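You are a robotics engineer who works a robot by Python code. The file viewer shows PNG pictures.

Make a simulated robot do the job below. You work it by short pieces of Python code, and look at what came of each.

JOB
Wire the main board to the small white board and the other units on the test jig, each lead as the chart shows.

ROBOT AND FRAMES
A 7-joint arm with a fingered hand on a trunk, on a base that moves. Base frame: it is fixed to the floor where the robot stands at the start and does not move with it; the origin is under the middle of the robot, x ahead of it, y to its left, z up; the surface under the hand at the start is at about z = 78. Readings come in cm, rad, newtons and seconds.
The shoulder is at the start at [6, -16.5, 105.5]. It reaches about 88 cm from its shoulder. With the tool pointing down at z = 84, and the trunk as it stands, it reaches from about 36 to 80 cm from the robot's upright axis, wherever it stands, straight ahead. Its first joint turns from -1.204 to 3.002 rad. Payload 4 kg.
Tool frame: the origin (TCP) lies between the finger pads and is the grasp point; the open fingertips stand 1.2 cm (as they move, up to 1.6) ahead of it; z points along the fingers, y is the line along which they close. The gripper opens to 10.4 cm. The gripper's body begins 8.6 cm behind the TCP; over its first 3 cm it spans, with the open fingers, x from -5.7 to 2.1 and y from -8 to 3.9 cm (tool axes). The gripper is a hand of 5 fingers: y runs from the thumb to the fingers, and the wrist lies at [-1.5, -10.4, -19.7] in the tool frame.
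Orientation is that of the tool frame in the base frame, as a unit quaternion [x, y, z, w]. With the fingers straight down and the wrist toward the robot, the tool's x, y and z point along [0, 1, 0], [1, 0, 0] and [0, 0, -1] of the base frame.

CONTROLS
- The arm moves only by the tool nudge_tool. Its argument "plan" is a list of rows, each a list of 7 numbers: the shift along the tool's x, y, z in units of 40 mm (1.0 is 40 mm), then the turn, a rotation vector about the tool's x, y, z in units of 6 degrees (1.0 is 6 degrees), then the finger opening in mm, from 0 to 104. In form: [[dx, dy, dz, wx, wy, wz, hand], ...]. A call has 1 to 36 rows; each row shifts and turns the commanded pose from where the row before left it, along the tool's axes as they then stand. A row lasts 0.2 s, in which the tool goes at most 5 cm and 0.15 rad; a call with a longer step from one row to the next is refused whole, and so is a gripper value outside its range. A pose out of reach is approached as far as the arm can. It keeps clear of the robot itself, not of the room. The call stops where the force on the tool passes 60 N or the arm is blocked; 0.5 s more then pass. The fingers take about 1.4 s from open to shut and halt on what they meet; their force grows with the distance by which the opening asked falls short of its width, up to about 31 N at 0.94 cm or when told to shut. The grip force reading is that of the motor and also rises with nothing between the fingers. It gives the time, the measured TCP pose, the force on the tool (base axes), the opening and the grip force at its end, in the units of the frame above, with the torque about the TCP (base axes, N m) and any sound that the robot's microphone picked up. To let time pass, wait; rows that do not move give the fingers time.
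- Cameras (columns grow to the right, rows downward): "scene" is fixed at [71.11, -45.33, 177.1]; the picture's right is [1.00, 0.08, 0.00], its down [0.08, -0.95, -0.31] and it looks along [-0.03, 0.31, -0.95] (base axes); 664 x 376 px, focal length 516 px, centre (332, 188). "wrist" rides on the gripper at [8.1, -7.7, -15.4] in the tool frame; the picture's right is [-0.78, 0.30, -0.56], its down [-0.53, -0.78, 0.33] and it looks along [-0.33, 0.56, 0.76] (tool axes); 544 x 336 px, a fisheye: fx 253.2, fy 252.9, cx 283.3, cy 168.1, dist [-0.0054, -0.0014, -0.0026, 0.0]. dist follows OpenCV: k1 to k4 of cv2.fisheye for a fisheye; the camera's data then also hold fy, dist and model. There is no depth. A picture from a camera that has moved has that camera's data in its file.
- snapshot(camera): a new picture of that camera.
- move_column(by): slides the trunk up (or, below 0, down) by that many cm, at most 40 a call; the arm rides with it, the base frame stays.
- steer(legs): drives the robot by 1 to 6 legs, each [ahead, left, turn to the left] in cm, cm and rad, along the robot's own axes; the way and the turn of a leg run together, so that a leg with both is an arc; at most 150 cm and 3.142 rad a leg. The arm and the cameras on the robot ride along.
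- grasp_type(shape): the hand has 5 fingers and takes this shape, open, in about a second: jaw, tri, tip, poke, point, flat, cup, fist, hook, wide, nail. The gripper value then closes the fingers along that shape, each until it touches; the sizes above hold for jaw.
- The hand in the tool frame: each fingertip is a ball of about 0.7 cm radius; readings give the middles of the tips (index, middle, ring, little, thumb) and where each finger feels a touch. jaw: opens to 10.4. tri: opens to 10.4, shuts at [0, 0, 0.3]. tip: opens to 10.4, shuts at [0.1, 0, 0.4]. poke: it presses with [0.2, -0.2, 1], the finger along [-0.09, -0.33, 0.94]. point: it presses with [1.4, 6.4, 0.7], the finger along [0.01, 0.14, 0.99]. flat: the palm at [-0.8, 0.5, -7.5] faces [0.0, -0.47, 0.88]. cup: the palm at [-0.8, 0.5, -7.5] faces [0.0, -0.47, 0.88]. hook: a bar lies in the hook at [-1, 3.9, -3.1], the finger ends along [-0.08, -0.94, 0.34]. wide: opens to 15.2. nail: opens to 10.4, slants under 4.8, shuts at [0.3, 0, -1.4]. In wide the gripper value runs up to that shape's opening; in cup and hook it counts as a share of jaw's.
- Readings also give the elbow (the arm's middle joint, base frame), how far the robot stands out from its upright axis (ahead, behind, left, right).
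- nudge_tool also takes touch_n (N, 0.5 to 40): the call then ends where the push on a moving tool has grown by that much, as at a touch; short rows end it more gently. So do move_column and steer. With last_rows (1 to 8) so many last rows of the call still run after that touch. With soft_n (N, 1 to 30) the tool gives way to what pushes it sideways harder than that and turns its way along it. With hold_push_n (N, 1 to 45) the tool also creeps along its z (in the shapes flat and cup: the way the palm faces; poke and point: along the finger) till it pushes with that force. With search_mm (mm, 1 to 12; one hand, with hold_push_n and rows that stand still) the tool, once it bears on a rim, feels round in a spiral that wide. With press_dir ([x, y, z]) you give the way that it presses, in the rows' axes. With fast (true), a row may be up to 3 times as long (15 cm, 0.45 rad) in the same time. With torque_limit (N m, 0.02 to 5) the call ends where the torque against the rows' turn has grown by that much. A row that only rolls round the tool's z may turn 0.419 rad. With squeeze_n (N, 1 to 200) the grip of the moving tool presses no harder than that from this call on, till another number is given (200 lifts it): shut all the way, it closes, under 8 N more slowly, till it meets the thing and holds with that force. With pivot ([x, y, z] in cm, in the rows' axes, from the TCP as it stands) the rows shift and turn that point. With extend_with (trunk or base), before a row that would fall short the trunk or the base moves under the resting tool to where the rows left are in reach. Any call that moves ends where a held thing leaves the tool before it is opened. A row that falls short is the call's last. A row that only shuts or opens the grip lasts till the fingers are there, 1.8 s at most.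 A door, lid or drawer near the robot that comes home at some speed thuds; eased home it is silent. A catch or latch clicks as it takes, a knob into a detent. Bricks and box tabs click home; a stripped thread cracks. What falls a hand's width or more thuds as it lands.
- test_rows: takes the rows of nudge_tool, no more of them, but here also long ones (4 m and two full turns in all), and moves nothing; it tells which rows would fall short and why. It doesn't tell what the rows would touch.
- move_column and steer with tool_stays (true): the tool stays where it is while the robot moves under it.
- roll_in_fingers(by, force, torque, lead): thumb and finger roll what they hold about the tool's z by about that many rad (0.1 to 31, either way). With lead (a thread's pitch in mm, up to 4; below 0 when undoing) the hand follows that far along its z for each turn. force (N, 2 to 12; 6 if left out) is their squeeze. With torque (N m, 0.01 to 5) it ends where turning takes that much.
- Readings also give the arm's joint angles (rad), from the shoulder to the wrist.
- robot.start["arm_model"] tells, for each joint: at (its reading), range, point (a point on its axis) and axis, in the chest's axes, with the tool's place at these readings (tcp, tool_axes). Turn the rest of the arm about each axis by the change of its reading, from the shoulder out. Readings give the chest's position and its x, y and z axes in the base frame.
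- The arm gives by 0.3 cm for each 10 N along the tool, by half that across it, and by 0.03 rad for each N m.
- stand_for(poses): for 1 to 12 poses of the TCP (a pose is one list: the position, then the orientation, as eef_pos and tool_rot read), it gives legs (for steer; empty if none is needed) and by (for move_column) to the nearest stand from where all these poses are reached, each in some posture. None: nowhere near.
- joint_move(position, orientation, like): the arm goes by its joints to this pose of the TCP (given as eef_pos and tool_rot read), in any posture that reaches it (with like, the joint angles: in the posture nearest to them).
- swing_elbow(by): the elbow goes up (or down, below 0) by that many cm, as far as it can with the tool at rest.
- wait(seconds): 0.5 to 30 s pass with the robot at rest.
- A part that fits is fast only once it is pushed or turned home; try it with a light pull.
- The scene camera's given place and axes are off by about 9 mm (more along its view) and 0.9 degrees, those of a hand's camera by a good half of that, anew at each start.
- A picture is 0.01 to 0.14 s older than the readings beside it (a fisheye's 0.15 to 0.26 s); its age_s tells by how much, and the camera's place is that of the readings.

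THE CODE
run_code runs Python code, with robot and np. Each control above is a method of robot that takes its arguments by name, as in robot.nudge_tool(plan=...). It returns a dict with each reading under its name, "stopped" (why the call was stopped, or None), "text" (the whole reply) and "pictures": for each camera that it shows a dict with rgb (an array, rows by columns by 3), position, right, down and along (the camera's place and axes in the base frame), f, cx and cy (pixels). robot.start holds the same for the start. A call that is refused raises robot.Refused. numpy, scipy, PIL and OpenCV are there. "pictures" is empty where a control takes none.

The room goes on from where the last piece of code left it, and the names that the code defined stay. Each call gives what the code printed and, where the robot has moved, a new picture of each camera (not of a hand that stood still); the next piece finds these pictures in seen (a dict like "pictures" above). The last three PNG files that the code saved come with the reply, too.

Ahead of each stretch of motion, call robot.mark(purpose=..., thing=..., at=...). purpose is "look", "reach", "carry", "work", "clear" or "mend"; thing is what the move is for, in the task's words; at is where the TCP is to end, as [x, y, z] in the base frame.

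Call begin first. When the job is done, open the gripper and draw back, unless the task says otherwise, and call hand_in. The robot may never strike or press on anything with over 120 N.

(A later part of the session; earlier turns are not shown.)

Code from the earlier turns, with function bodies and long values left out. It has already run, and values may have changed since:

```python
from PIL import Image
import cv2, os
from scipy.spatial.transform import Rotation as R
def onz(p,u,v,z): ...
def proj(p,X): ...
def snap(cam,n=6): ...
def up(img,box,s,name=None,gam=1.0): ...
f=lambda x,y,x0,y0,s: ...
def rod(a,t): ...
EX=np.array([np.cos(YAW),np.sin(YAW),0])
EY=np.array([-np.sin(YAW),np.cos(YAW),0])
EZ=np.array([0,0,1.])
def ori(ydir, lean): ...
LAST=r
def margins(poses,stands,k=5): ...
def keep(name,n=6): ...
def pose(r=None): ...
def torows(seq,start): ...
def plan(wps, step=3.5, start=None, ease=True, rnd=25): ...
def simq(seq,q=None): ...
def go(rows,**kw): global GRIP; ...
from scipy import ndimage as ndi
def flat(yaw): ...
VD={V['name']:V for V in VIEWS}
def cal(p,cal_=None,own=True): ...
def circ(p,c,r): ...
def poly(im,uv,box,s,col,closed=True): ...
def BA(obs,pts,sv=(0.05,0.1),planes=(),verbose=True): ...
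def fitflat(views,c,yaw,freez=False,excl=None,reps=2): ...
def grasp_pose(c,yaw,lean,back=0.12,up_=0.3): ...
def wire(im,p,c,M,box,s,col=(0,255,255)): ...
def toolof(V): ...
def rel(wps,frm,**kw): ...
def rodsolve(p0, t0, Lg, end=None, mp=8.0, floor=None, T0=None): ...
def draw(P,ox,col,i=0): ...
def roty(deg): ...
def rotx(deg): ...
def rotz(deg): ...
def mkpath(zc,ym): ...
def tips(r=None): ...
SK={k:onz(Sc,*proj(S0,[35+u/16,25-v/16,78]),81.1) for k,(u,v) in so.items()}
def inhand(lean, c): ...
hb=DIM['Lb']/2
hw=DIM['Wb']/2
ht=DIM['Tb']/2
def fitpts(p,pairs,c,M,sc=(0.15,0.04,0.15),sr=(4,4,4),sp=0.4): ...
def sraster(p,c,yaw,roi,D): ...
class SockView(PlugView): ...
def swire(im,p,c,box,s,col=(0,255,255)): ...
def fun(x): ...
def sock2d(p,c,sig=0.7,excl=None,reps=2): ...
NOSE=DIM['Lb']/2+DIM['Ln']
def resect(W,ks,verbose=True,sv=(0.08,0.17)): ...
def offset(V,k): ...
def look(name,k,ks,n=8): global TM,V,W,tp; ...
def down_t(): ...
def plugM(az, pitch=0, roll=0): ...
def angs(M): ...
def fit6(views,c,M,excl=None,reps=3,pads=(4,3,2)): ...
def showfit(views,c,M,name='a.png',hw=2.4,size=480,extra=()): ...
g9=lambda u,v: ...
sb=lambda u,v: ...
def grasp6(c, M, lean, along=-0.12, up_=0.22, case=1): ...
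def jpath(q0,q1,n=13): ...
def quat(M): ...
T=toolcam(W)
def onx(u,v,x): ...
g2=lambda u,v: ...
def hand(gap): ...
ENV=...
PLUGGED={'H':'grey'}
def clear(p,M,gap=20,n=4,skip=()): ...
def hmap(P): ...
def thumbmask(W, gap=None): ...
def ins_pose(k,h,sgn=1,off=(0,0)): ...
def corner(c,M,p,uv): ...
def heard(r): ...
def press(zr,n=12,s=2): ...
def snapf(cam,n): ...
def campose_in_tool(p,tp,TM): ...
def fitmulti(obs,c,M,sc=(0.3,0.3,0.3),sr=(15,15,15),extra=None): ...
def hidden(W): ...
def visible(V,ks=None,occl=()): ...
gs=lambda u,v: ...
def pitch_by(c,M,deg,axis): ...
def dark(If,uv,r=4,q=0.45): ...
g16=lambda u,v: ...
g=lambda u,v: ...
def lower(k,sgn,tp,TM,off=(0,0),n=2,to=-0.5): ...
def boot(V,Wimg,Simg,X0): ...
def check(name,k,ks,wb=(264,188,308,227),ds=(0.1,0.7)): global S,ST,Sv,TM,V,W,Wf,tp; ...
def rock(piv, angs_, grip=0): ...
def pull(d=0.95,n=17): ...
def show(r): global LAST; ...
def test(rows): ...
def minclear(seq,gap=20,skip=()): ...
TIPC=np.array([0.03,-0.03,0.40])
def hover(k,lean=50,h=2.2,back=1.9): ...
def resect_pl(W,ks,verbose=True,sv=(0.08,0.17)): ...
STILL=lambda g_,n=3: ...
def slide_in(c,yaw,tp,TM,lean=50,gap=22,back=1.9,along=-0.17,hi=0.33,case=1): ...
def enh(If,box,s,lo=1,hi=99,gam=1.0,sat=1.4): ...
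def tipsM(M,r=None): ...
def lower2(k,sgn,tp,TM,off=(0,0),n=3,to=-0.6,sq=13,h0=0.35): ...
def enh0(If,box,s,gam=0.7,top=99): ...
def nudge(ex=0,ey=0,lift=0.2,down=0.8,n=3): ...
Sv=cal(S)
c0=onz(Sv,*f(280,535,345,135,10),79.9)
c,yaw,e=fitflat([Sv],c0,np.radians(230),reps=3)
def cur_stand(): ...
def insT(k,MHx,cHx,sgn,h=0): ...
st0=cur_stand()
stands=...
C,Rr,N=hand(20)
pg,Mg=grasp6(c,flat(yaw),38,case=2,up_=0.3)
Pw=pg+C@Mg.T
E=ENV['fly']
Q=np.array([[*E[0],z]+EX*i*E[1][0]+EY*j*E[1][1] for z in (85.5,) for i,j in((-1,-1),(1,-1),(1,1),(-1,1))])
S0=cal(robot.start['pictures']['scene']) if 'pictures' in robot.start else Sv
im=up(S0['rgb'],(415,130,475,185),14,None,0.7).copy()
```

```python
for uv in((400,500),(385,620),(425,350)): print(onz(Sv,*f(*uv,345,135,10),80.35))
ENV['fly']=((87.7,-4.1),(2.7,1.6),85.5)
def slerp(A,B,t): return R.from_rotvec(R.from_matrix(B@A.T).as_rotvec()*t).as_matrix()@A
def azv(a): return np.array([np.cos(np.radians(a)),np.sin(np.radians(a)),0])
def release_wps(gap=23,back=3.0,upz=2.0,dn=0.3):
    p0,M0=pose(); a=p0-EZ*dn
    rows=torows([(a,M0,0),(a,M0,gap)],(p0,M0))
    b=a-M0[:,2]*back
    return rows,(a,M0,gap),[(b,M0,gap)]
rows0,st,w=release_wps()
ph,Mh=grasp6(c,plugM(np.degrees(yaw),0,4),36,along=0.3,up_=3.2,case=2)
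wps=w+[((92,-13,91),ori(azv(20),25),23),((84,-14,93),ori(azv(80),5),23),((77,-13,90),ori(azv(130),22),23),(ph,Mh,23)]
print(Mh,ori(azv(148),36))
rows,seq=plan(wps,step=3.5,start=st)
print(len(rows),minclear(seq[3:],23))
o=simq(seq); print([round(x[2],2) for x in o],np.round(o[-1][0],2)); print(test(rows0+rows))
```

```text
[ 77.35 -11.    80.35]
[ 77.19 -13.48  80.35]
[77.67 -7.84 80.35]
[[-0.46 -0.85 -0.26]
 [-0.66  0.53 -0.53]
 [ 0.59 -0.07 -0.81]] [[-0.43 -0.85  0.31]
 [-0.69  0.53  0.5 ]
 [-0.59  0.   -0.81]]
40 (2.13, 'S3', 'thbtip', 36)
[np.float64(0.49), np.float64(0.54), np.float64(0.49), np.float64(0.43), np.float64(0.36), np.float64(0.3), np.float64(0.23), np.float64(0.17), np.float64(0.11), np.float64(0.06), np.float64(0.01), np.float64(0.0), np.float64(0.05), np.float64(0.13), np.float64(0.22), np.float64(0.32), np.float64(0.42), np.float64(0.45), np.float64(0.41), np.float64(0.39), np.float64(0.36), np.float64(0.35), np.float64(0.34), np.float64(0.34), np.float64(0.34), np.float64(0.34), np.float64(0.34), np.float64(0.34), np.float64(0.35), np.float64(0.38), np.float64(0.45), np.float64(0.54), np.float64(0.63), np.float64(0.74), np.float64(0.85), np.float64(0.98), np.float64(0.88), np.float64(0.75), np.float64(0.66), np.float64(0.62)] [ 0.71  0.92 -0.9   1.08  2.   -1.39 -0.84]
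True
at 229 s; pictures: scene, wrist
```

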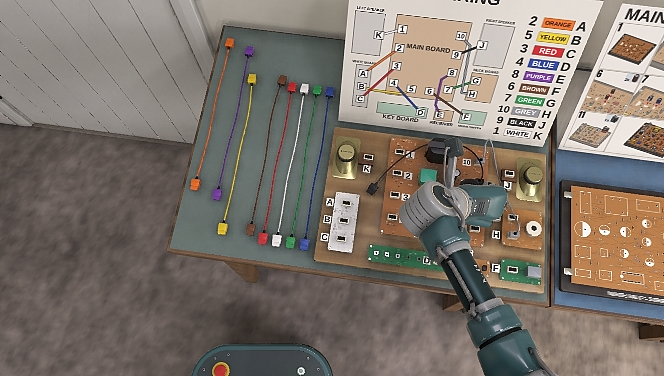

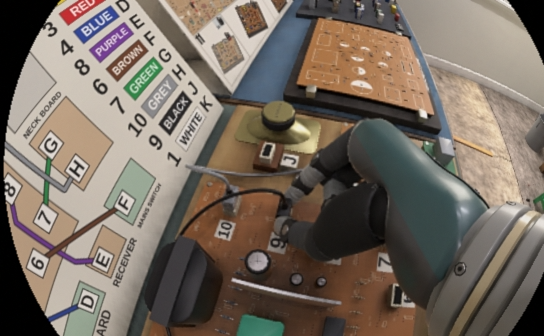

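```python
def sq(seq):
    o=simq(seq); m=[x[2] for x in o]; i=int(np.argmin(m)); print('n',len(seq),'min margin %.2f at %d'%(m[i],i),np.round(o[i][0],2),'end %.2f'%m[-1],np.round(o[-1][0],2),'err %.2f'%max(x[1] for x in o)); return o
ENV['main']=((87.0,-11.5),(9.7,9.9),80.35)
for mid in ([((91,-14,90),ori(azv(30),40),23),((83,-15,91),ori(azv(85),12),23),((77,-13.5,88),ori(azv(130),-22),23)],
            [((91,-14,90),ori(azv(35),30),23),((83,-15,91),ori(azv(90),0),23),((77,-13.5,88),ori(azv(130),-25),23)]):
    rows,seq=plan(w+mid+[(ph,Mh,23)],step=4,start=st); sq(seq); print(minclear(seq[3:],23),test(rows0+rows))
```

```text
n 33 min margin 0.00 at 10 [ 0.58  0.99 -0.76  1.67  0.38 -2.01  1.41] end 0.66 [ 0.78  0.94 -1.03  1.08  2.08 -1.35 -0.86] err 2.92
(2.13, 'S3', 'thbtip', 29) True
n 31 min margin 0.05 at 11 [ 0.54  1.04 -0.74  1.78  0.4  -1.96  1.29] end 0.57 [ 0.65  0.88 -0.76  1.08  1.91 -1.44 -0.82] err 0.00
(2.13, 'S3', 'thbtip', 27) True
at 229 s; pictures: scene, wrist
```

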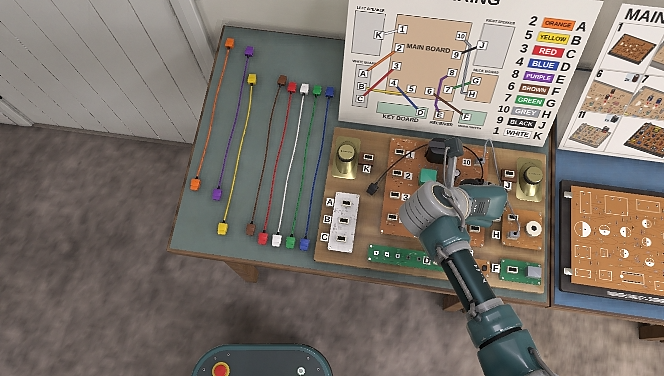

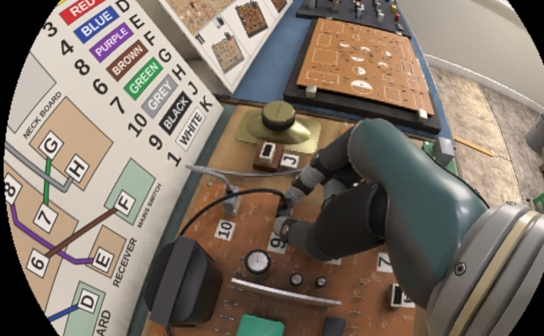

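```python
mid=[((91,-14,90),ori(azv(30),15),23),((83,-15,91),ori(azv(88),-15),23),((77,-13.3,87.5),ori(azv(132),-30),23)]
rows,seq=plan(w+mid+[(ph,Mh,23)],step=4,start=st); o=sq(seq); mc=minclear(seq[3:],23); print(mc)
if min(x[2] for x in o)>0.1 and mc[0]>1 and test(rows0+rows):
    robot.mark(purpose='clear',thing='black plug in socket 9',at=list(map(float,w[0][0])))
    go(rows0+rows[:3])
    robot.mark(purpose='reach',thing='black lead second plug',at=list(map(float,ph)))
    go(rows[3:]+STILL(23,2))
```

```text
n 28 min margin 0.21 at 9 [ 0.35  1.13 -0.53  1.89  0.48 -1.8   1.47] end 0.48 [ 0.57  0.81 -0.56  1.08  1.76 -1.53 -0.8 ] err 0.00
(2.13, 'S3', 'thbtip', 24)
t 231.0 p [94.09, -12.0, 85.44] F [0.2, -0.2, 0.5] grip 0.0 q [-0.04, 1.13, -0.34, 1.9, 0.21, -1.48, 2.42]  
t 236.6 p [74.75, -11.63, 83.57] F [-0.5, -0.7, 0.4] grip 0.0 q [0.56, 0.83, -0.55, 1.11, 1.77, -1.52, -0.79]
at 237 s; pictures: scene, wrist
```

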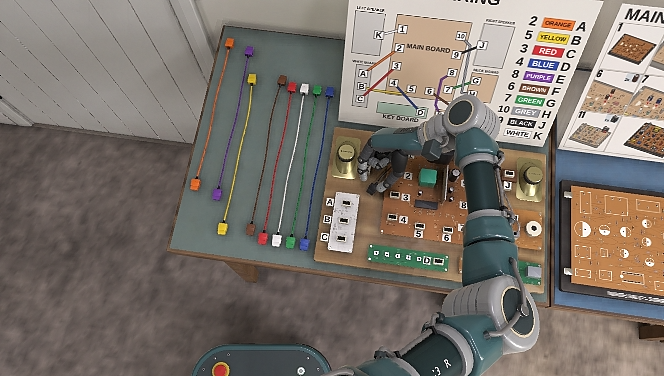

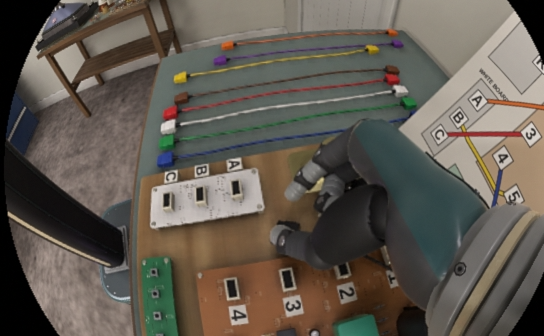

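```python
W=keep('k13',8); VD['k13']=W; S=snap('scene',6); Sv=cal(S)
V=resect(W,['A','B','C','3','4']); tp,TM=toolof(V); print(tp-pose()[0])
showfit([V,Sv],c,flat(yaw),size=600)
```

```text
resect  A(0.2,1.0|12) B(0.2,0.8|12) C(0.2,0.8|15) 3(-0.1,1.0|14) 4(-0.3,0.7|11) 
  x [ 0.01 -0.05 -0.01  0.1  -0.05 -0.07] res [0.1 0.1 0.1 0.  0.2]
[-0.06  0.02  0.05]
at 237 s; pictures: a.png
```

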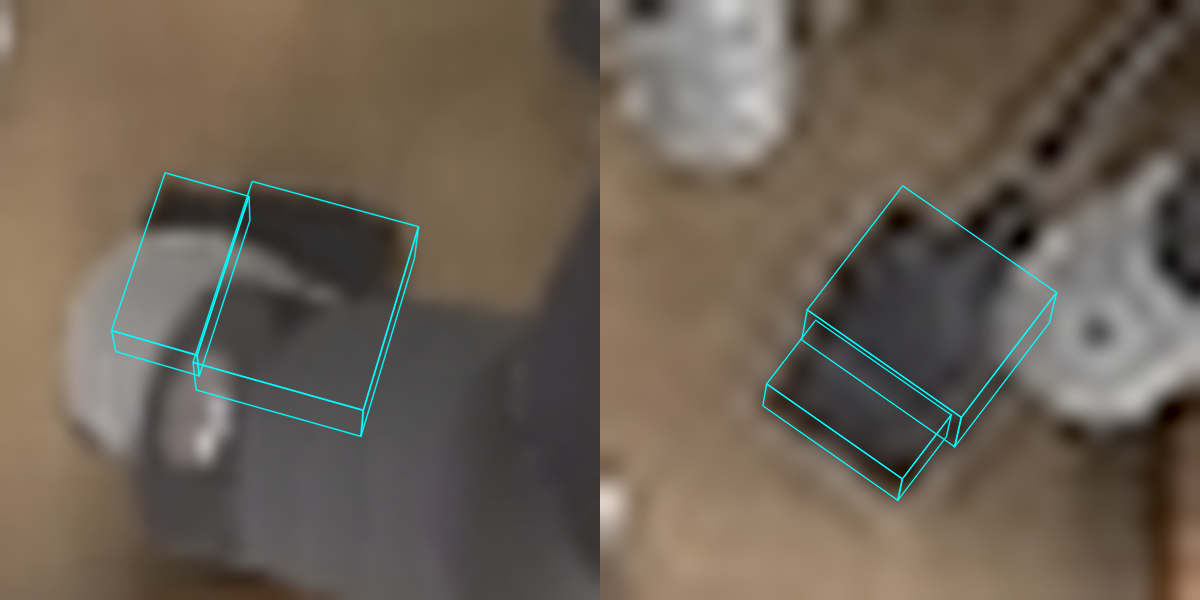

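```python
Sprev=cal(seen_prev) if 'seen_prev' in globals() else None
hm=thumbmask(W); hm2=ndi.binary_dilation(hm,iterations=1)
m=np.zeros((376,664),np.uint8); cv2.circle(m,tuple(np.round(proj(Sv,tp+TM@W['tips'][4])).astype(int)),6,1,-1); cv2.circle(m,tuple(np.round(proj(Sv,tp+TM@np.array([0.7,-3,-1.7]))).astype(int)),6,1,-1)
c1,y1,e=fitflat([V,Sv],c,yaw,excl=[hm2,m>0],reps=3); print(c1,np.degrees(y1),e)
c6,M6,e=fit6([V,Sv],c1,flat(y1),excl=[hm2,m>0]); print(c6,angs(M6),e)
showfit([V,Sv],c1,flat(y1),size=500); showfit([V,Sv],c6,M6,'b.png',size=500)
```

```text
[ 75.11 -11.52  79.72] 241.0450159210084 7.740053227869325
[ 75.11 -11.66  79.98] [-124.2   17.6   14.9] 5.014153626458182
at 237 s; pictures: a.png, b.png
```

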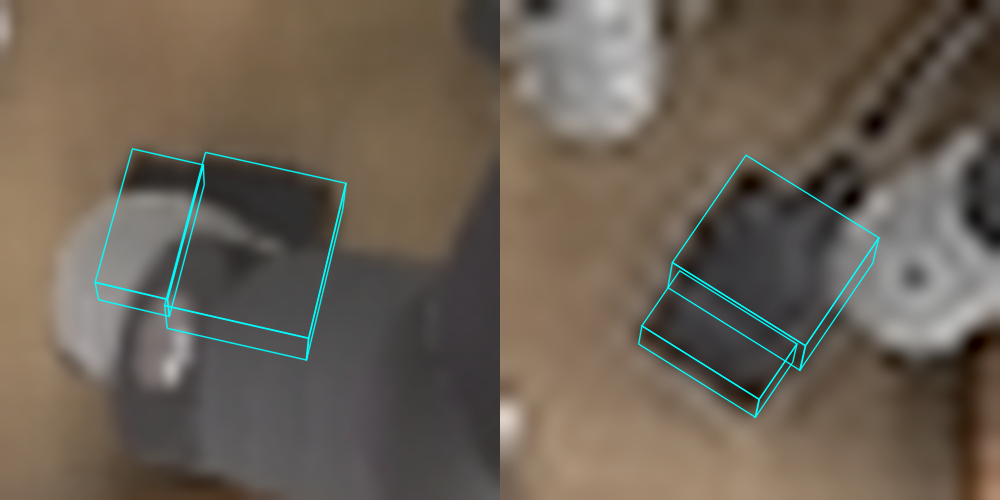

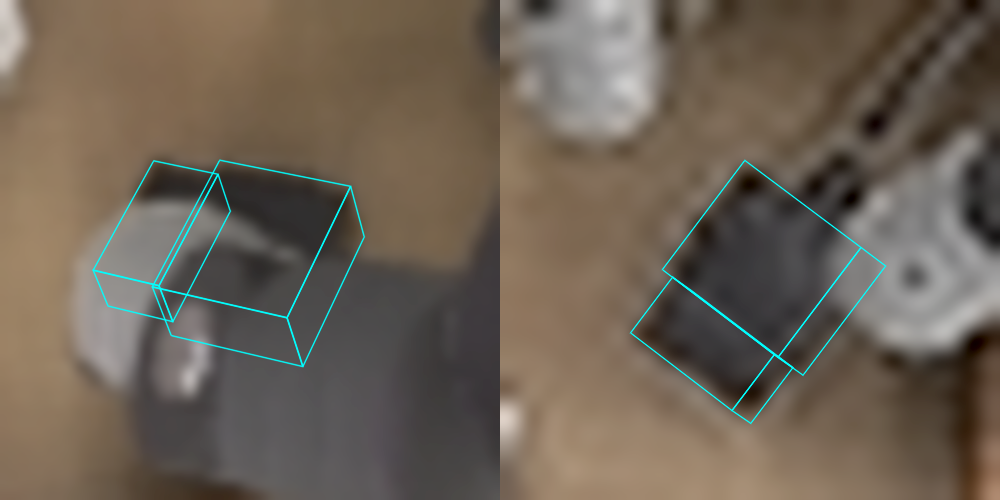

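```python
cc=np.array([75.11,-11.58,79.88]); Mp=plugM(238.5,8,3)
def gp(al,u,side=0): 
    p,M=grasp6(cc,Mp,41,al,u,2); return p+Mp[:,1]*side,M
pa,Mg=gp(0.15,0.9,-0.05); pb,_=gp(-0.15,0.35,-0.05); pc=pb-EZ*0.65
print(clear(pb-EZ*0.2,Mg,20,6))
rows=rel([(pa,Mg,20.5)],(tp,TM),step=0.8,ease=False)+plan([(pb,Mg,20.5)],start=(pa,Mg,20.5),step=0.3,ease=False)[0]+plan([(pc,Mg,20.5)],start=(pb,Mg,20.5),step=0.13,ease=False)[0]
off=pose()[0]-tp
robot.mark(purpose='reach',thing='black lead second plug',at=list(map(float,pb)))
r=go(rows,touch_n=2.2); print(len(rows),pose()[0]-off-pb); tips()
W=keep('k14',8); VD['k14']=W; S=snap('scene',6); Sv=cal(S); V=resect(W,['A','B','C','4']); tp,TM=toolof(V); print(tp-pose()[0])
showfit([V,Sv],cc,Mp,size=600)
```

```text
[(0.13, 'main', 'thb'), (0.38, 'S3', 'thb'), (0.51, 'SK', 'rng'), (0.64, 'jig', 'idx'), (1.06, 'Kb', 'rng'), (1.31, 'S1', 'lit')]
t 238.9 p [75.17, -11.25, 80.53] F [-0.4, -0.3, 0.5] grip 0.1 q [0.54, 0.8, -0.55, 1.05, 1.74, -1.47, -0.88]  STOP stopped in row 8: the force on the tool changed by as much a
13 [-0.09 -0.    0.02]
tips [0.05, 1.64, 0.25] [0.04, -1.69, 0.28] touch [None, None, None, None, [-0.42, -2.36, 0.21]]
resect  A(-1.1,1.5|12) B(-1.0,1.4|13) C(-1.1,1.4|16) 4(-1.3,1.3|12) 
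  x [ 0.07 -0.07  0.    0.13  0.09  0.01] res [0.1 0.1 0.1 0.1]
[-0.07  0.11  0.05]
at 239 s; pictures: scene, wrist, a.png
```

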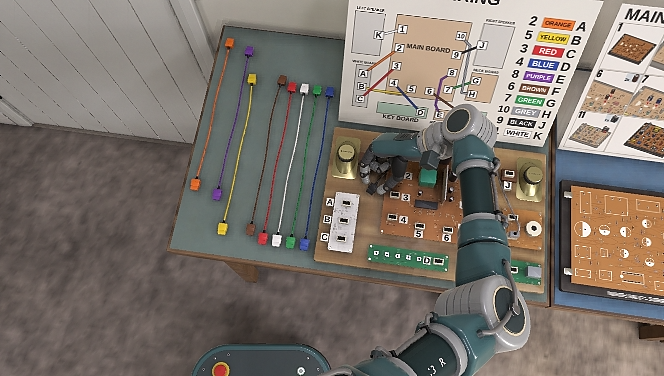

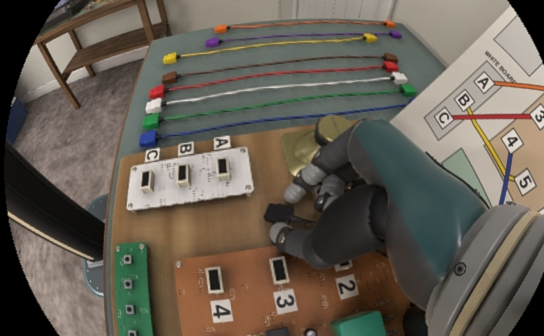

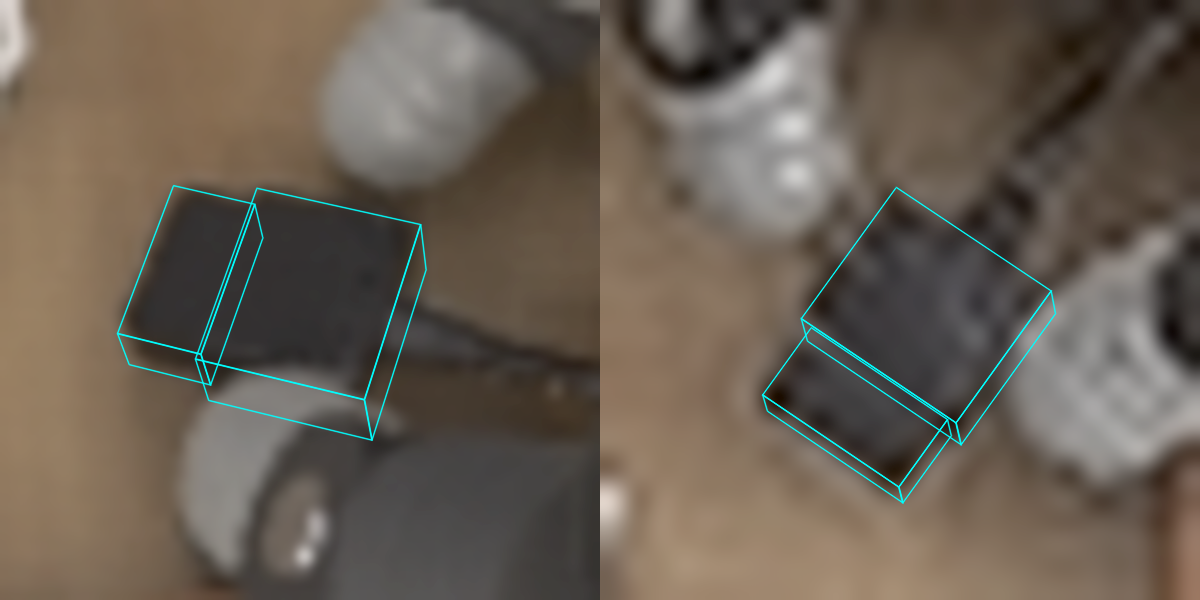

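```python
def tipmask(Vw,tp,TM,W,r=0.8):
    m=np.zeros(Vw['rgb'].shape[:2],np.uint8)
    for P in (W['tips'][0],W['tips'][4],np.array([0.5,-2.5,-0.9]),np.array([0.2,2.2,-0.6])):
        X=tp+TM@np.array(P); rr=r*Vw['f']/np.linalg.norm(X-Vw['position']); cv2.circle(m,tuple(np.round(proj(Vw,X)*16).astype(int)),int(rr*16),1,-1,8,4)
    return m>0
ex=[thumbmask(W)|tipmask(V,tp,TM,W),tipmask(Sv,tp,TM,W,0.9)]
c6,M6,e=fit6([V,Sv],cc,Mp,excl=ex); print(c6,angs(M6),e)
def lowest(c,M):
    P=[(a,i*w_,j*t_) for a,w_,t_ in((-hb,hw,ht),(hb,hw,ht),(NOSE,0.705,0.295)) for i in(-1,1) for j in(-1,1)]
    return (c+np.array(P)@M.T)[:,2].min()
print('lowest',lowest(c6,M6))
showfit([V,Sv],c6,M6,'b.png',size=600)
Wf=snapf('wrist',16); wb=(258,196,306,236); Image.fromarray(enh0(Wf,wb,18,0.6,90)).save('a.png')
for i in(0,4): print(M6.T@(tp+TM@W['tips'][i]-c6),(tp+TM@W['tips'][i]))
```

```text
[ 75.08 -11.51  80.04] [-118.1   10.2   13.5] 5.2385092254340195
lowest 79.34916560203958
[-0.32 -1.69  0.64] [ 73.62 -10.42  80.32]
[-0.11  1.57  0.03] [ 76.44 -12.2   80.45]
at 239 s; pictures: b.png, a.png
```

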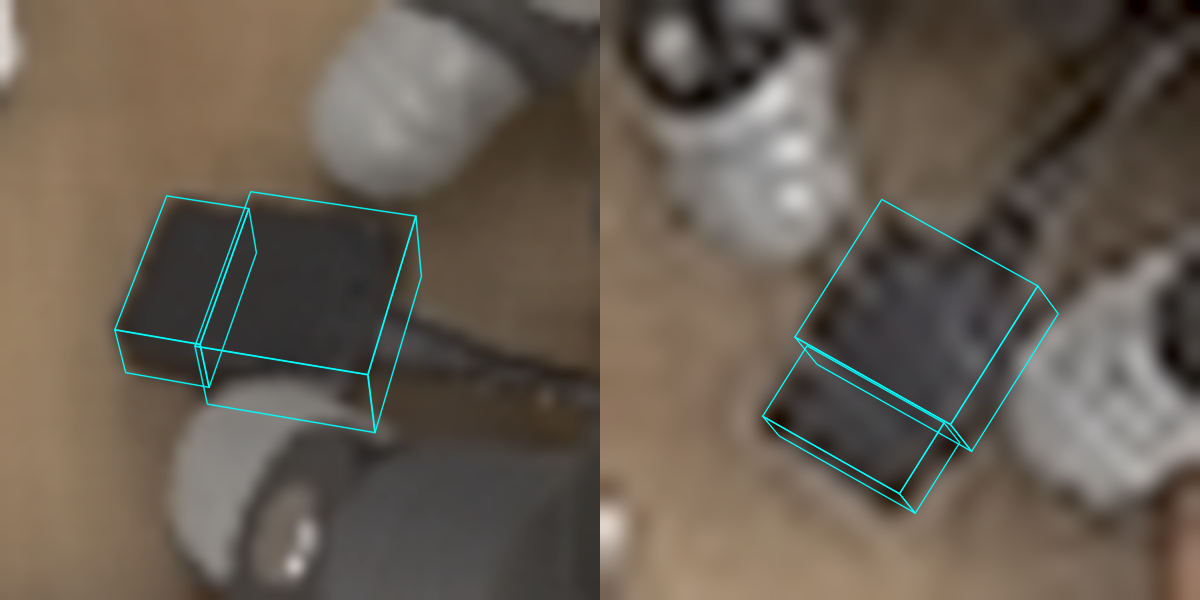

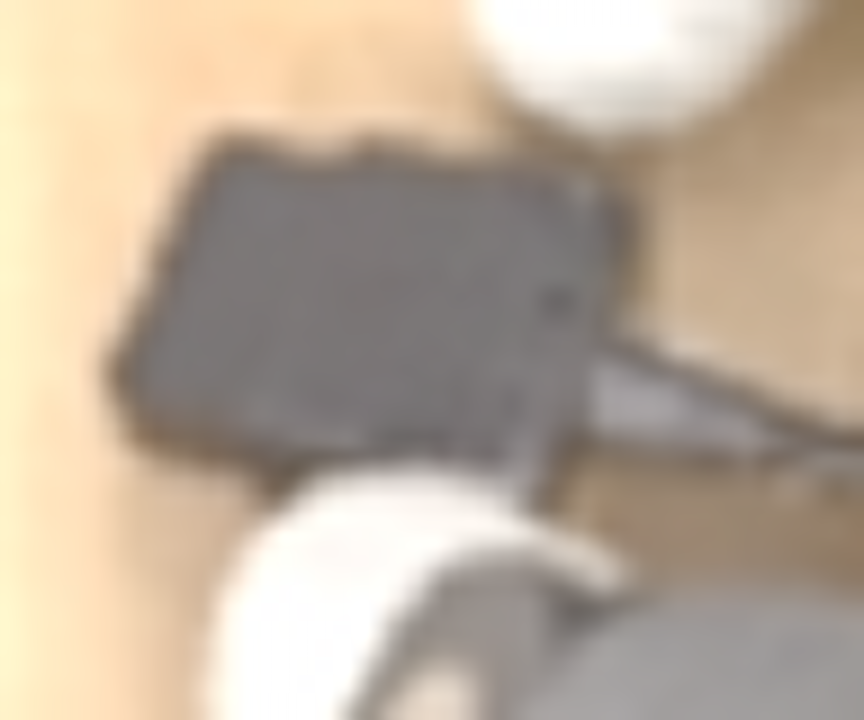

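```python
def match_tips(c,M,a,b,tp,TM,W):
    A=c+M@np.array(a); B=c+M@np.array(b); i0=tp+TM@W['tips'][0]; t0=tp+TM@W['tips'][4]
    u=(i0-t0)/np.linalg.norm(i0-t0); v=(A-B)/np.linalg.norm(A-B); Rr=R.from_rotvec(np.cross(u,v)).as_matrix()
    return (A+B)/2+Rr@(tp-(i0+t0)/2),Rr@TM
p1,M1=match_tips(c6,M6,(-0.17,-1.75,0.28),(-0.13,1.55,0.0),tp,TM,W)
print(p1-tp,clear(p1,M1,19,5),[p1+M1@W['tips'][i] for i in(0,4)])
rows=rel([(p1,M1,20.5)],(tp,TM),step=1.0,ease=False); print(len(rows))
r=go(rows+STILL(20.5,1),touch_n=3); tips()
pG=pose()[0]-(W['tcp']-tp); MG=pose()[1]
r=go([[0]*7]*2,squeeze_n=13); tips()
```

```text
[-0.03 -0.02 -0.21] [(0.05, 'SK', 'rng'), (0.39, 'main', 'thb'), (0.44, 'jig', 'idx'), (0.75, 'Kb', 'rng'), (0.77, 'S3', 'thb')] [array([ 73.6 , -10.51,  79.94]), array([ 76.44, -12.17,  80.42])]
4
t 240.2 p [75.13, -11.0, 80.56] F [-1.7, -0.1, 1.2] grip 0.0 q [0.57, 0.79, -0.58, 1.05, 1.7, -1.49, -0.85]  STOP stopped in row 4: the force on the tool changed by as much a
tips [0.05, 1.64, 0.25] [-0.02, -1.8, 0.36] touch [None, None, None, None, [-0.61, -2.36, 0.53]]
t 241.7 p [75.17, -11.03, 80.55] F [0.4, 0.0, 0.0] grip 13.1 q [0.57, 0.79, -0.58, 1.05, 1.7, -1.49, -0.85]  
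tips [0.19, 1.23, 0.4] [0.03, -1.33, 0.3] touch [[0.2, 0.78, 0.4], None, None, None, [-0.09, -0.81, 0.33]]
at 242 s; pictures: scene, wrist
```

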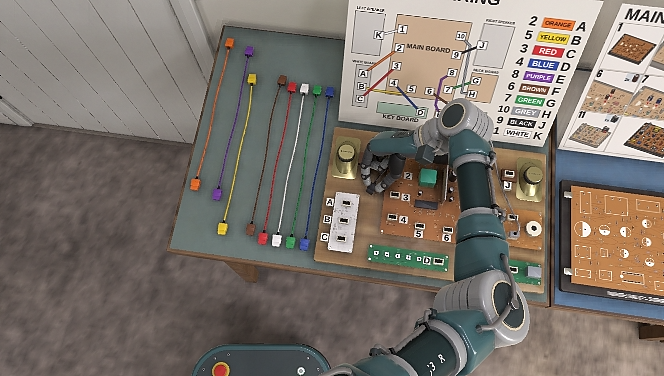

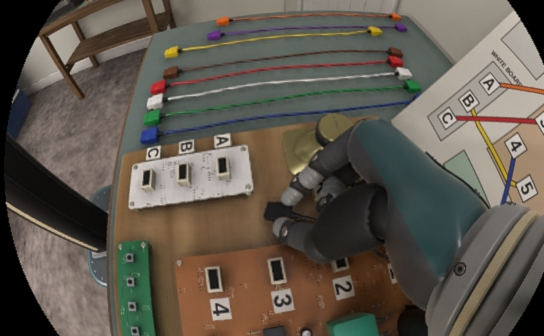

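```python
W=keep('k15',8); VD['k15']=W; S=snap('scene',6); Sv=cal(S); V=resect(W,['A','B','C','4']); tp,TM=toolof(V); print(tp-pose()[0])
ex=[thumbmask(W)|tipmask(V,tp,TM,W),tipmask(Sv,tp,TM,W,0.9)]
c7,M7,e=fit6([V,Sv],c6,M6,excl=ex); print(c7,angs(M7),e,'lowest',lowest(c7,M7))
showfit([V,Sv],c7,M7,'b.png',size=600)
Wf=snapf('wrist',16); wb=(258,196,306,236); Image.fromarray(enh0(Wf,wb,18,0.6,90)).save('a.png')
for i in(0,4): print(M7.T@(tp+TM@W['tips'][i]-c7),M7.T@(tp+TM@np.array(LAST['touch'][i])-c7))
```

```text
resect  A(1.1,1.3|11) B(1.3,1.0|13) C(1.1,0.9|16) 4(1.0,0.3|12) 
  x [-0.02 -0.05 -0.09  0.1  -0.1  -0.01] res [0.3 0.2 0.1 0.2]
[-0.04 -0.05  0.12]
[ 74.96 -11.49  79.99] [-116.2    6.     7.7] 4.617587549004557 lowest 79.41770686410226
[-0.2  -1.21  0.47] [-0.16 -0.76  0.46]
[-0.2   1.36  0.38] [-0.31  0.84  0.29]
at 242 s; pictures: b.png, a.png
```

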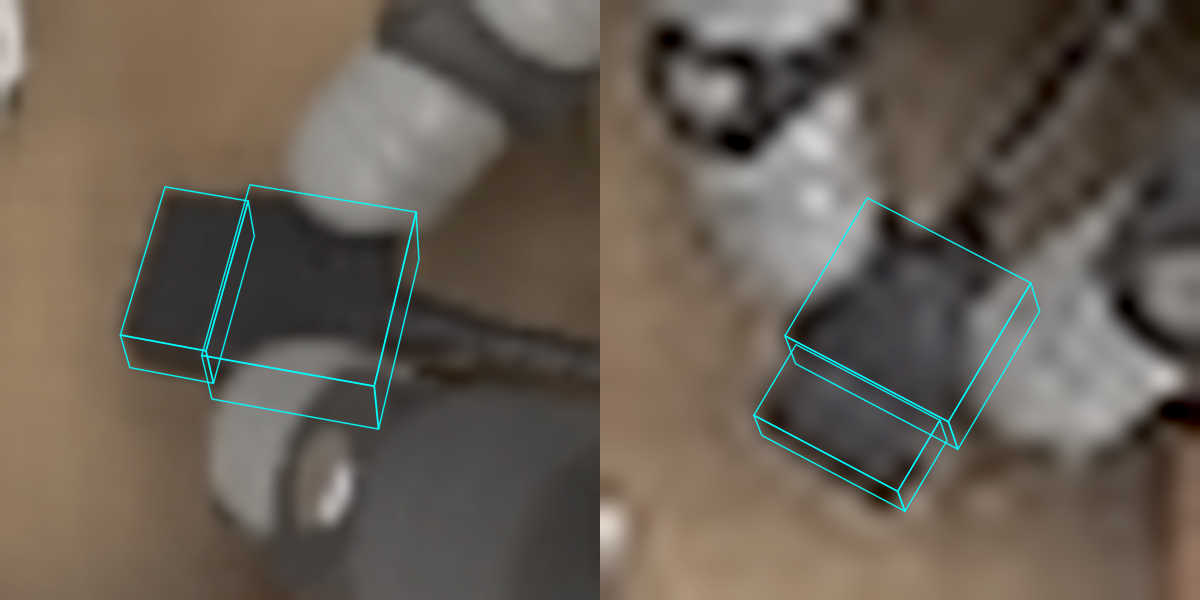

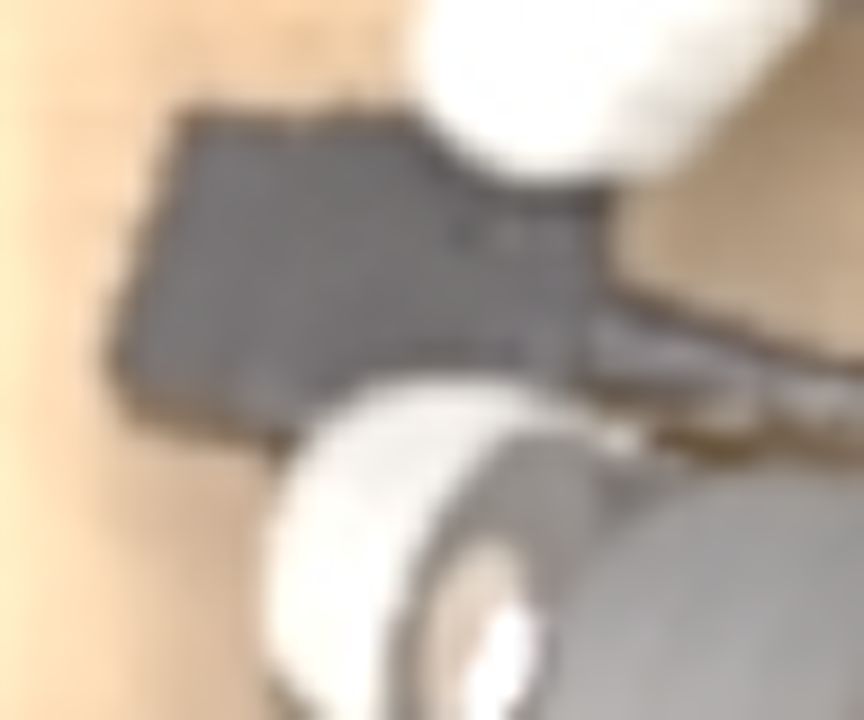

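```python
robot.mark(purpose='mend',thing='black lead second plug: take a lower pinch',at=[74.5,-11.7,80.2])
p0,M0=pose(); a=p0+np.array([-0.7,-0.7,0.0]); print(clear(a-EZ*0.3+(tp-p0),M0,18,5))
rows=plan([(a,M0,0)],step=0.4,ease=False)[0]+[[0,0,0,0,0,0,18.5]]
go(rows)
r=go(plan([(a-EZ*0.6,M0,18.5)],start=(a,M0,18.5),step=0.12,ease=False)[0],touch_n=2.0); tips(); print(pose()[0]-a)
W=keep('k16',8); VD['k16']=W; S=snap('scene',6); Sv=cal(S); V=resect(W,['A','B','C','4']); tp,TM=toolof(V); print(tp-pose()[0])
ex=[thumbmask(W)|tipmask(V,tp,TM,W),tipmask(Sv,tp,TM,W,0.9)]
c8,M8,e=fit6([V,Sv],c7+[-0.7,-0.7,0],M7,excl=ex); print(c8,angs(M8),e,'lowest',lowest(c8,M8))
showfit([V,Sv],c8,M8,'b.png',size=600)
for i in(0,4): print(M8.T@(tp+TM@W['tips'][i]-c8))
```

```text
[(0.2, 'SK', 'rng'), (0.55, 'jig', 'idx'), (0.56, 'main', 'thb'), (0.91, 'Kb', 'rng'), (1.18, 'S3', 'thb')]
t 243.6 p [74.53, -11.77, 80.65] F [0.3, 0.5, -0.3] grip 0.1 q [0.54, 0.8, -0.57, 1.1, 1.71, -1.47, -0.82]  
t 244.6 p [74.57, -11.77, 80.73] F [1.5, -2.2, 2.5] grip 0.0 q [0.54, 0.81, -0.57, 1.1, 1.71, -1.47, -0.82]  STOP stopped in row 2: the force on the tool changed by as much a
tips [0.12, 1.6, 0.47] [-0.02, -1.68, 0.32] touch [None, None, [-3.55, 2.81, -3.06], None, None]
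[ 0.1  -0.04  0.18]
resect  A(0.5,0.4|12) B(0.6,0.4|13) C(0.4,0.4|14) 4(0.5,0.1|12) 
  x [-0.02 -0.02 -0.03  0.03 -0.03  0.02] res [0.1 0.2 0.1 0.1]
[-0.02 -0.03  0.04]
[ 74.34 -12.18  79.94] [-122.4    9.7    0.6] 5.411499087338139 lowest 79.40932526930396
[-0.1  -1.57  0.34]
[-0.42  1.69  0.63]
at 245 s; pictures: scene, wrist, b.png
```

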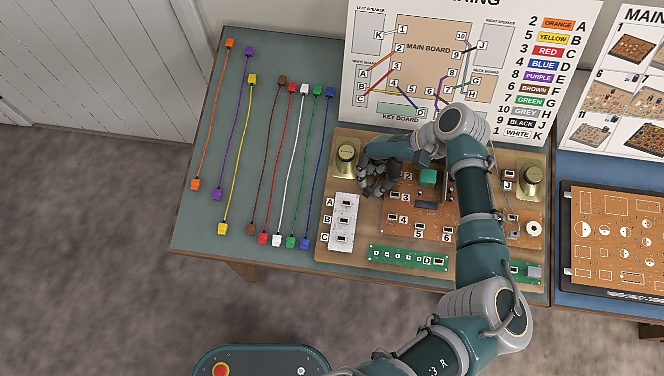

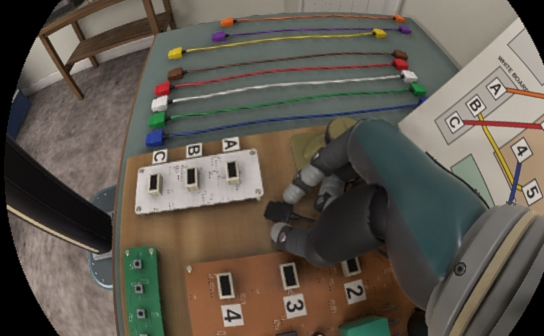

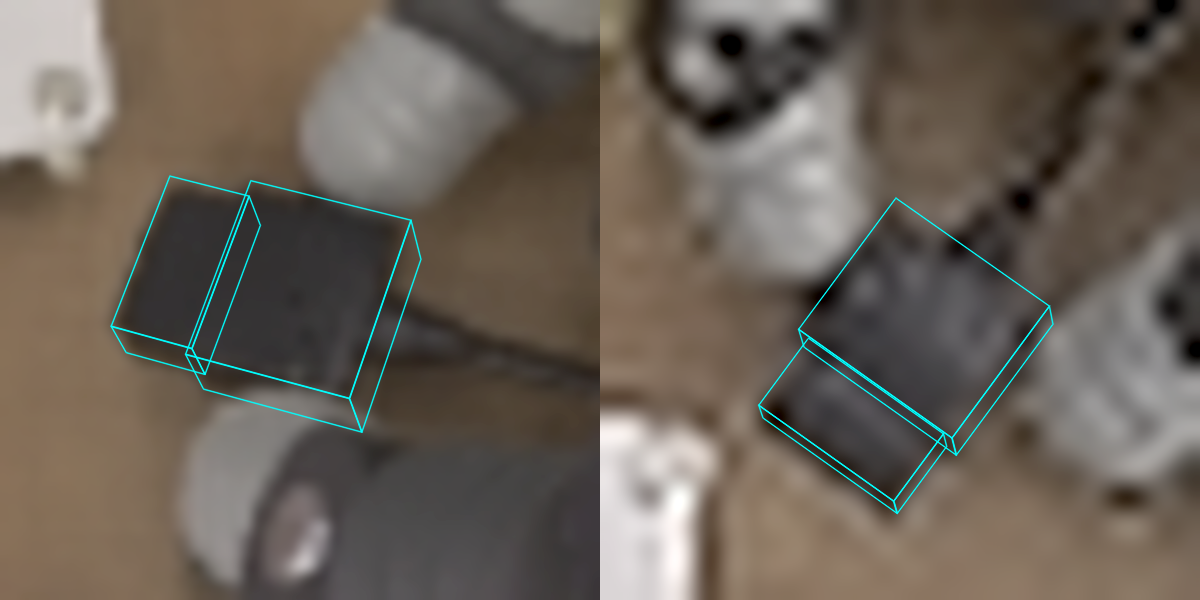

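```python
kn=np.array([-3.55,2.81,-3.06]); print('knuckle',tp+TM@kn)
_hand0=hand
def hand(gap):
    C,Rr,N=_hand0(gap)
    ex=np.array([[-2.95,2.65,-3.55],[-1.0,2.85,-2.95],[-4.5,2.0,-4.3]]); return np.vstack([C,ex]),np.r_[Rr,0.8,0.8,0.75],np.r_[N,['rngK','midK','litK']]
p1,M1=match_tips(c8,M8,(-0.2,-1.62,0.13),(-0.2,1.64,0.13),tp,TM,W)
mid=p1+M1@((W['tips'][0]+W['tips'][4])/2)
for dl in (0,3,5):
    Rr=rod(M8[:,1],np.radians(dl)); p2=mid+Rr@(p1-mid); M2=Rr@M1
    print(dl,'rel lean',round(90-np.degrees(np.arccos(M2[:,2]@M8[:,0])),1),'knuckle',p2+M2@kn,clear(p2,M2,18.5,4),[round((p2+M2@W['tips'][i])[2],2) for i in(0,4)])
```

```text
knuckle [74.52 -6.35 81.13]
0 rel lean 42.6 knuckle [75.01 -6.39 81.06] [(0.09, 'SK', 'rngK'), (0.33, 'main', 'thb'), (0.65, 'Kb', 'rngK'), (0.81, 'jig', 'idx')] [np.float64(80.09), np.float64(80.12)]
3 rel lean 39.6 knuckle [74.98 -6.44 81.32] [(0.31, 'SK', 'rngK'), (0.35, 'main', 'thb'), (0.83, 'jig', 'idx'), (0.9, 'Kb', 'rngK')] [np.float64(80.09), np.float64(80.12)]
5 rel lean 37.6 knuckle [74.95 -6.48 81.5 ] [(0.37, 'main', 'thb'), (0.47, 'SK', 'rngK'), (0.85, 'jig', 'idx'), (0.96, 'S3', 'thb')] [np.float64(80.09), np.float64(80.12)]
at 245 s; pictures: none, as the robot has not moved
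```

```python
Rr=rod(M8[:,1],np.radians(2.5)); p2=mid+Rr@(p1-mid)+np.array([0.05,-0.02,0.05]); M2=Rr@M1
rows=rel([(p2,M2,18.5)],(tp,TM),step=0.9,ease=False); print(len(rows))
r=go(rows+STILL(18.5,2)); tips()
W=keep('k17',8); VD['k17']=W; S=snap('scene',6); Sv=cal(S); V=resect(W,['A','B','C','4'],False); tp,TM=toolof(V); print(tp-pose()[0],tp-p2)
ex=[thumbmask(W)|tipmask(V,tp,TM,W),tipmask(Sv,tp,TM,W,0.9)]
c9,M9,e=fit6([V,Sv],c8,M8,excl=ex); print(c9,angs(M9),e,'lowest',lowest(c9,M9))
showfit([V,Sv],c9,M9,'b.png',size=600)
for i in(0,4): print(M9.T@(tp+TM@W['tips'][i]-c9))
```

```text
5
t 246.1 p [74.55, -11.87, 80.51] F [0.4, 1.5, 1.4] grip 0.0 q [0.42, 0.84, -0.48, 1.19, 1.77, -1.35, -0.84]  
tips [0.01, 1.6, 0.34] [-0.02, -1.68, 0.32] touch [None, None, None, None, [-0.62, -1.94, 1.12]]
[-0.03  0.03  0.02] [-0.08 -0.01  0.06]
[ 74.24 -12.17  79.75] [-124.   15.   -5.] 5.292143260987577 lowest 79.04714092565551
[-0.42 -1.58  0.26]
[-0.35  1.69  0.56]
at 246 s; pictures: scene, wrist, b.png
```

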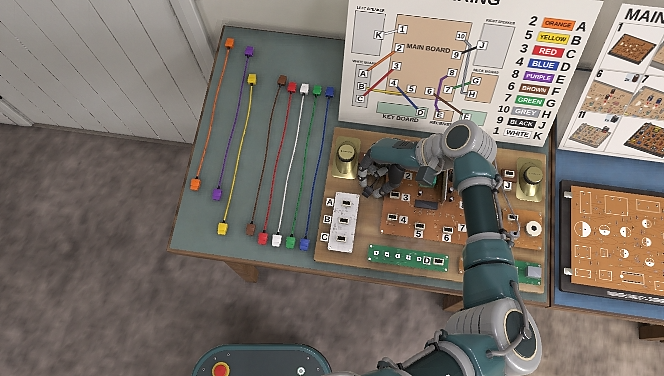

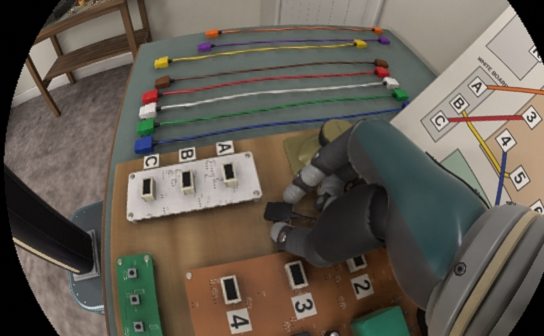

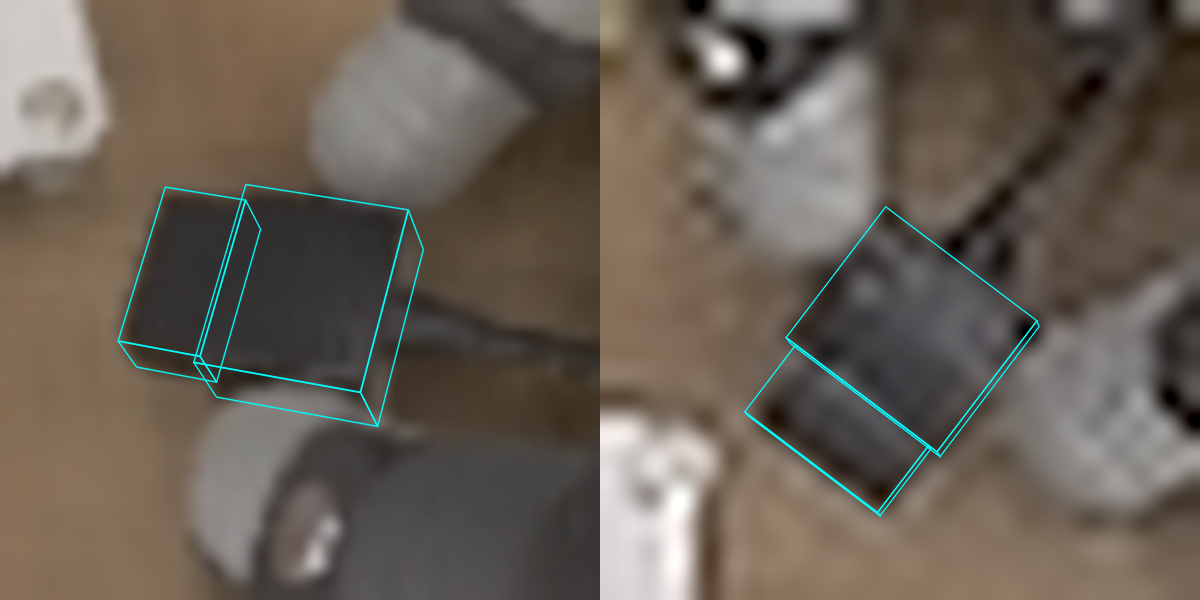

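```python
robot.mark(purpose='carry',thing='black lead second plug to socket J',at=list(map(float,SK['J']+EZ*1.5)))
r=go([[0]*7],squeeze_n=12); tips()
W=keep('k18',8); VD['k18']=W; S=snap('scene',6); Sv=cal(S); V=resect(W,['A','B','C','4'],False); tp,TM=toolof(V); print(tp-pose()[0])
ex=[thumbmask(W)|tipmask(V,tp,TM,W),tipmask(Sv,tp,TM,W,0.9)]
c9,M9,e=fit6([V,Sv],c8,M8,excl=ex); print(c9,angs(M9),e,'lowest',lowest(c9,M9))
showfit([V,Sv],c9,M9,'b.png',size=600)
for i in(0,4): print(M9.T@(tp+TM@W['tips'][i]-c9))
cH=TM.T@(c9-tp); MH=TM.T@M9; print(cH,MH)
```

```text
t 247.2 p [74.61, -11.78, 80.48] F [0.4, 1.0, 1.6] grip 5.6 q [0.42, 0.84, -0.48, 1.19, 1.77, -1.35, -0.84]  
tips [0.09, 1.19, 0.35] [0.11, -1.36, 0.29] touch [[0.12, 0.75, 0.43], None, None, None, [0.04, -0.94, 0.33]]
[-0.12 -0.09  0.01]
[ 74.35 -12.26  79.96] [-124.9   11.7  -12.9] 5.24974831150459 lowest 79.24056234807902
[-0.21 -1.32 -0.07]
[-0.19  1.15  0.57]
[ 0.07 -0.11  0.65] [[ 0.74 -0.17  0.65]
 [-0.02 -0.97 -0.23]
 [ 0.67  0.16 -0.72]]
at 247 s; pictures: scene, wrist, b.png
```

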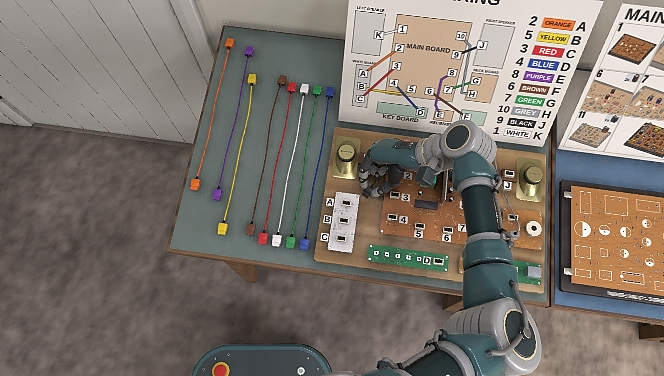

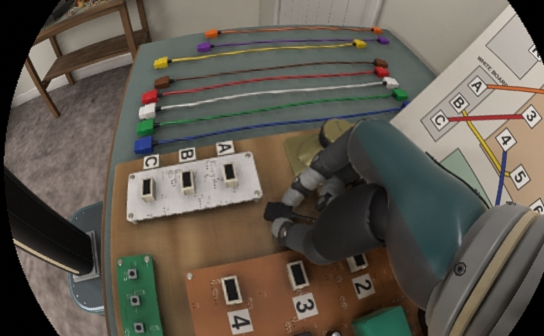

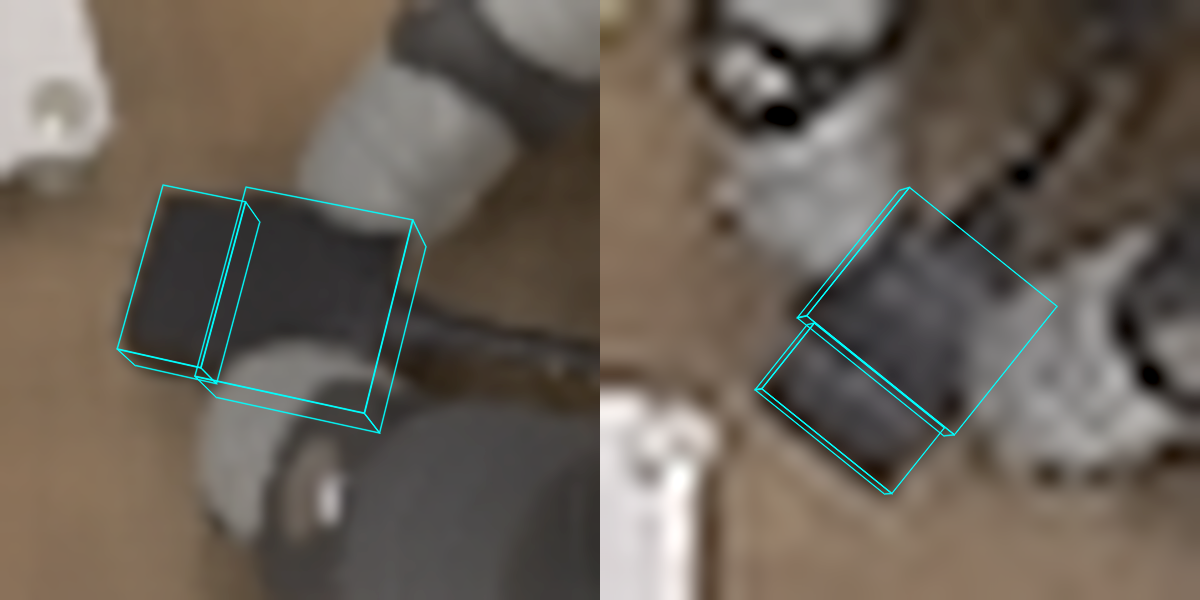

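```python
MH=rod(EZ,np.pi)@inhand(41,[0,0,0])[1]; MH=tipsM(MH); 
Wt=dict(T); Wt['rgb']=W['rgb']
cH=np.array([0.04,-0.09,0.62])
pJ,MJ=ins_pose('J',2.0); print(pJ,MJ, clear(*ins_pose('J',-0.9),17,5))
p0,M0=pose()
wps=[(p0+[0.3,0.3,3],M0,0),((78,-10.5,90),slerp(M0,MJ,0.12),0),((86,-8.5,96),slerp(M0,MJ,0.35),0),((97,-7.5,95),slerp(M0,MJ,0.7),0),(pJ+[0,-0.3,4],MJ,0),(pJ,MJ,0)]
rows,seq=plan(wps,step=3.2); o=sq(seq); print(minclear(seq[2:],17),test(rows))
print([round(np.linalg.norm(s[0]-SK['9']),0) for s in seq])
```

```text
[101.21  -7.27  84.94] [[-0.03 -1.    0.02]
 [-0.66  0.03  0.75]
 [-0.75  0.01 -0.66]] [(-0.32, 'spkR', 'thb'), (0.27, 'SJ', 'thbtip'), (0.69, 'Jb', 'idxtip'), (0.85, 'coneR', 'thbtip'), (1.26, 'P9', 'idx')]
n 19 min margin 0.40 at 18 [ 0.08  0.88  0.32  0.97  1.82 -1.3  -2.6 ] end 0.40 [ 0.08  0.88  0.32  0.97  1.82 -1.3  -2.6 ] err 0.00
(2.15, 'spkR', 'thbtip', 16) True
[np.float64(21.0), np.float64(20.0), np.float64(20.0), np.float64(19.0), np.float64(18.0), np.float64(18.0), np.float64(17.0), np.float64(17.0), np.float64(16.0), np.float64(15.0), np.float64(14.0), np.float64(14.0), np.float64(13.0), np.float64(12.0), np.float64(11.0), np.float64(11.0), np.float64(9.0), np.float64(8.0), np.float64(8.0)]
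at 247 s; pictures: scene, wrist
```

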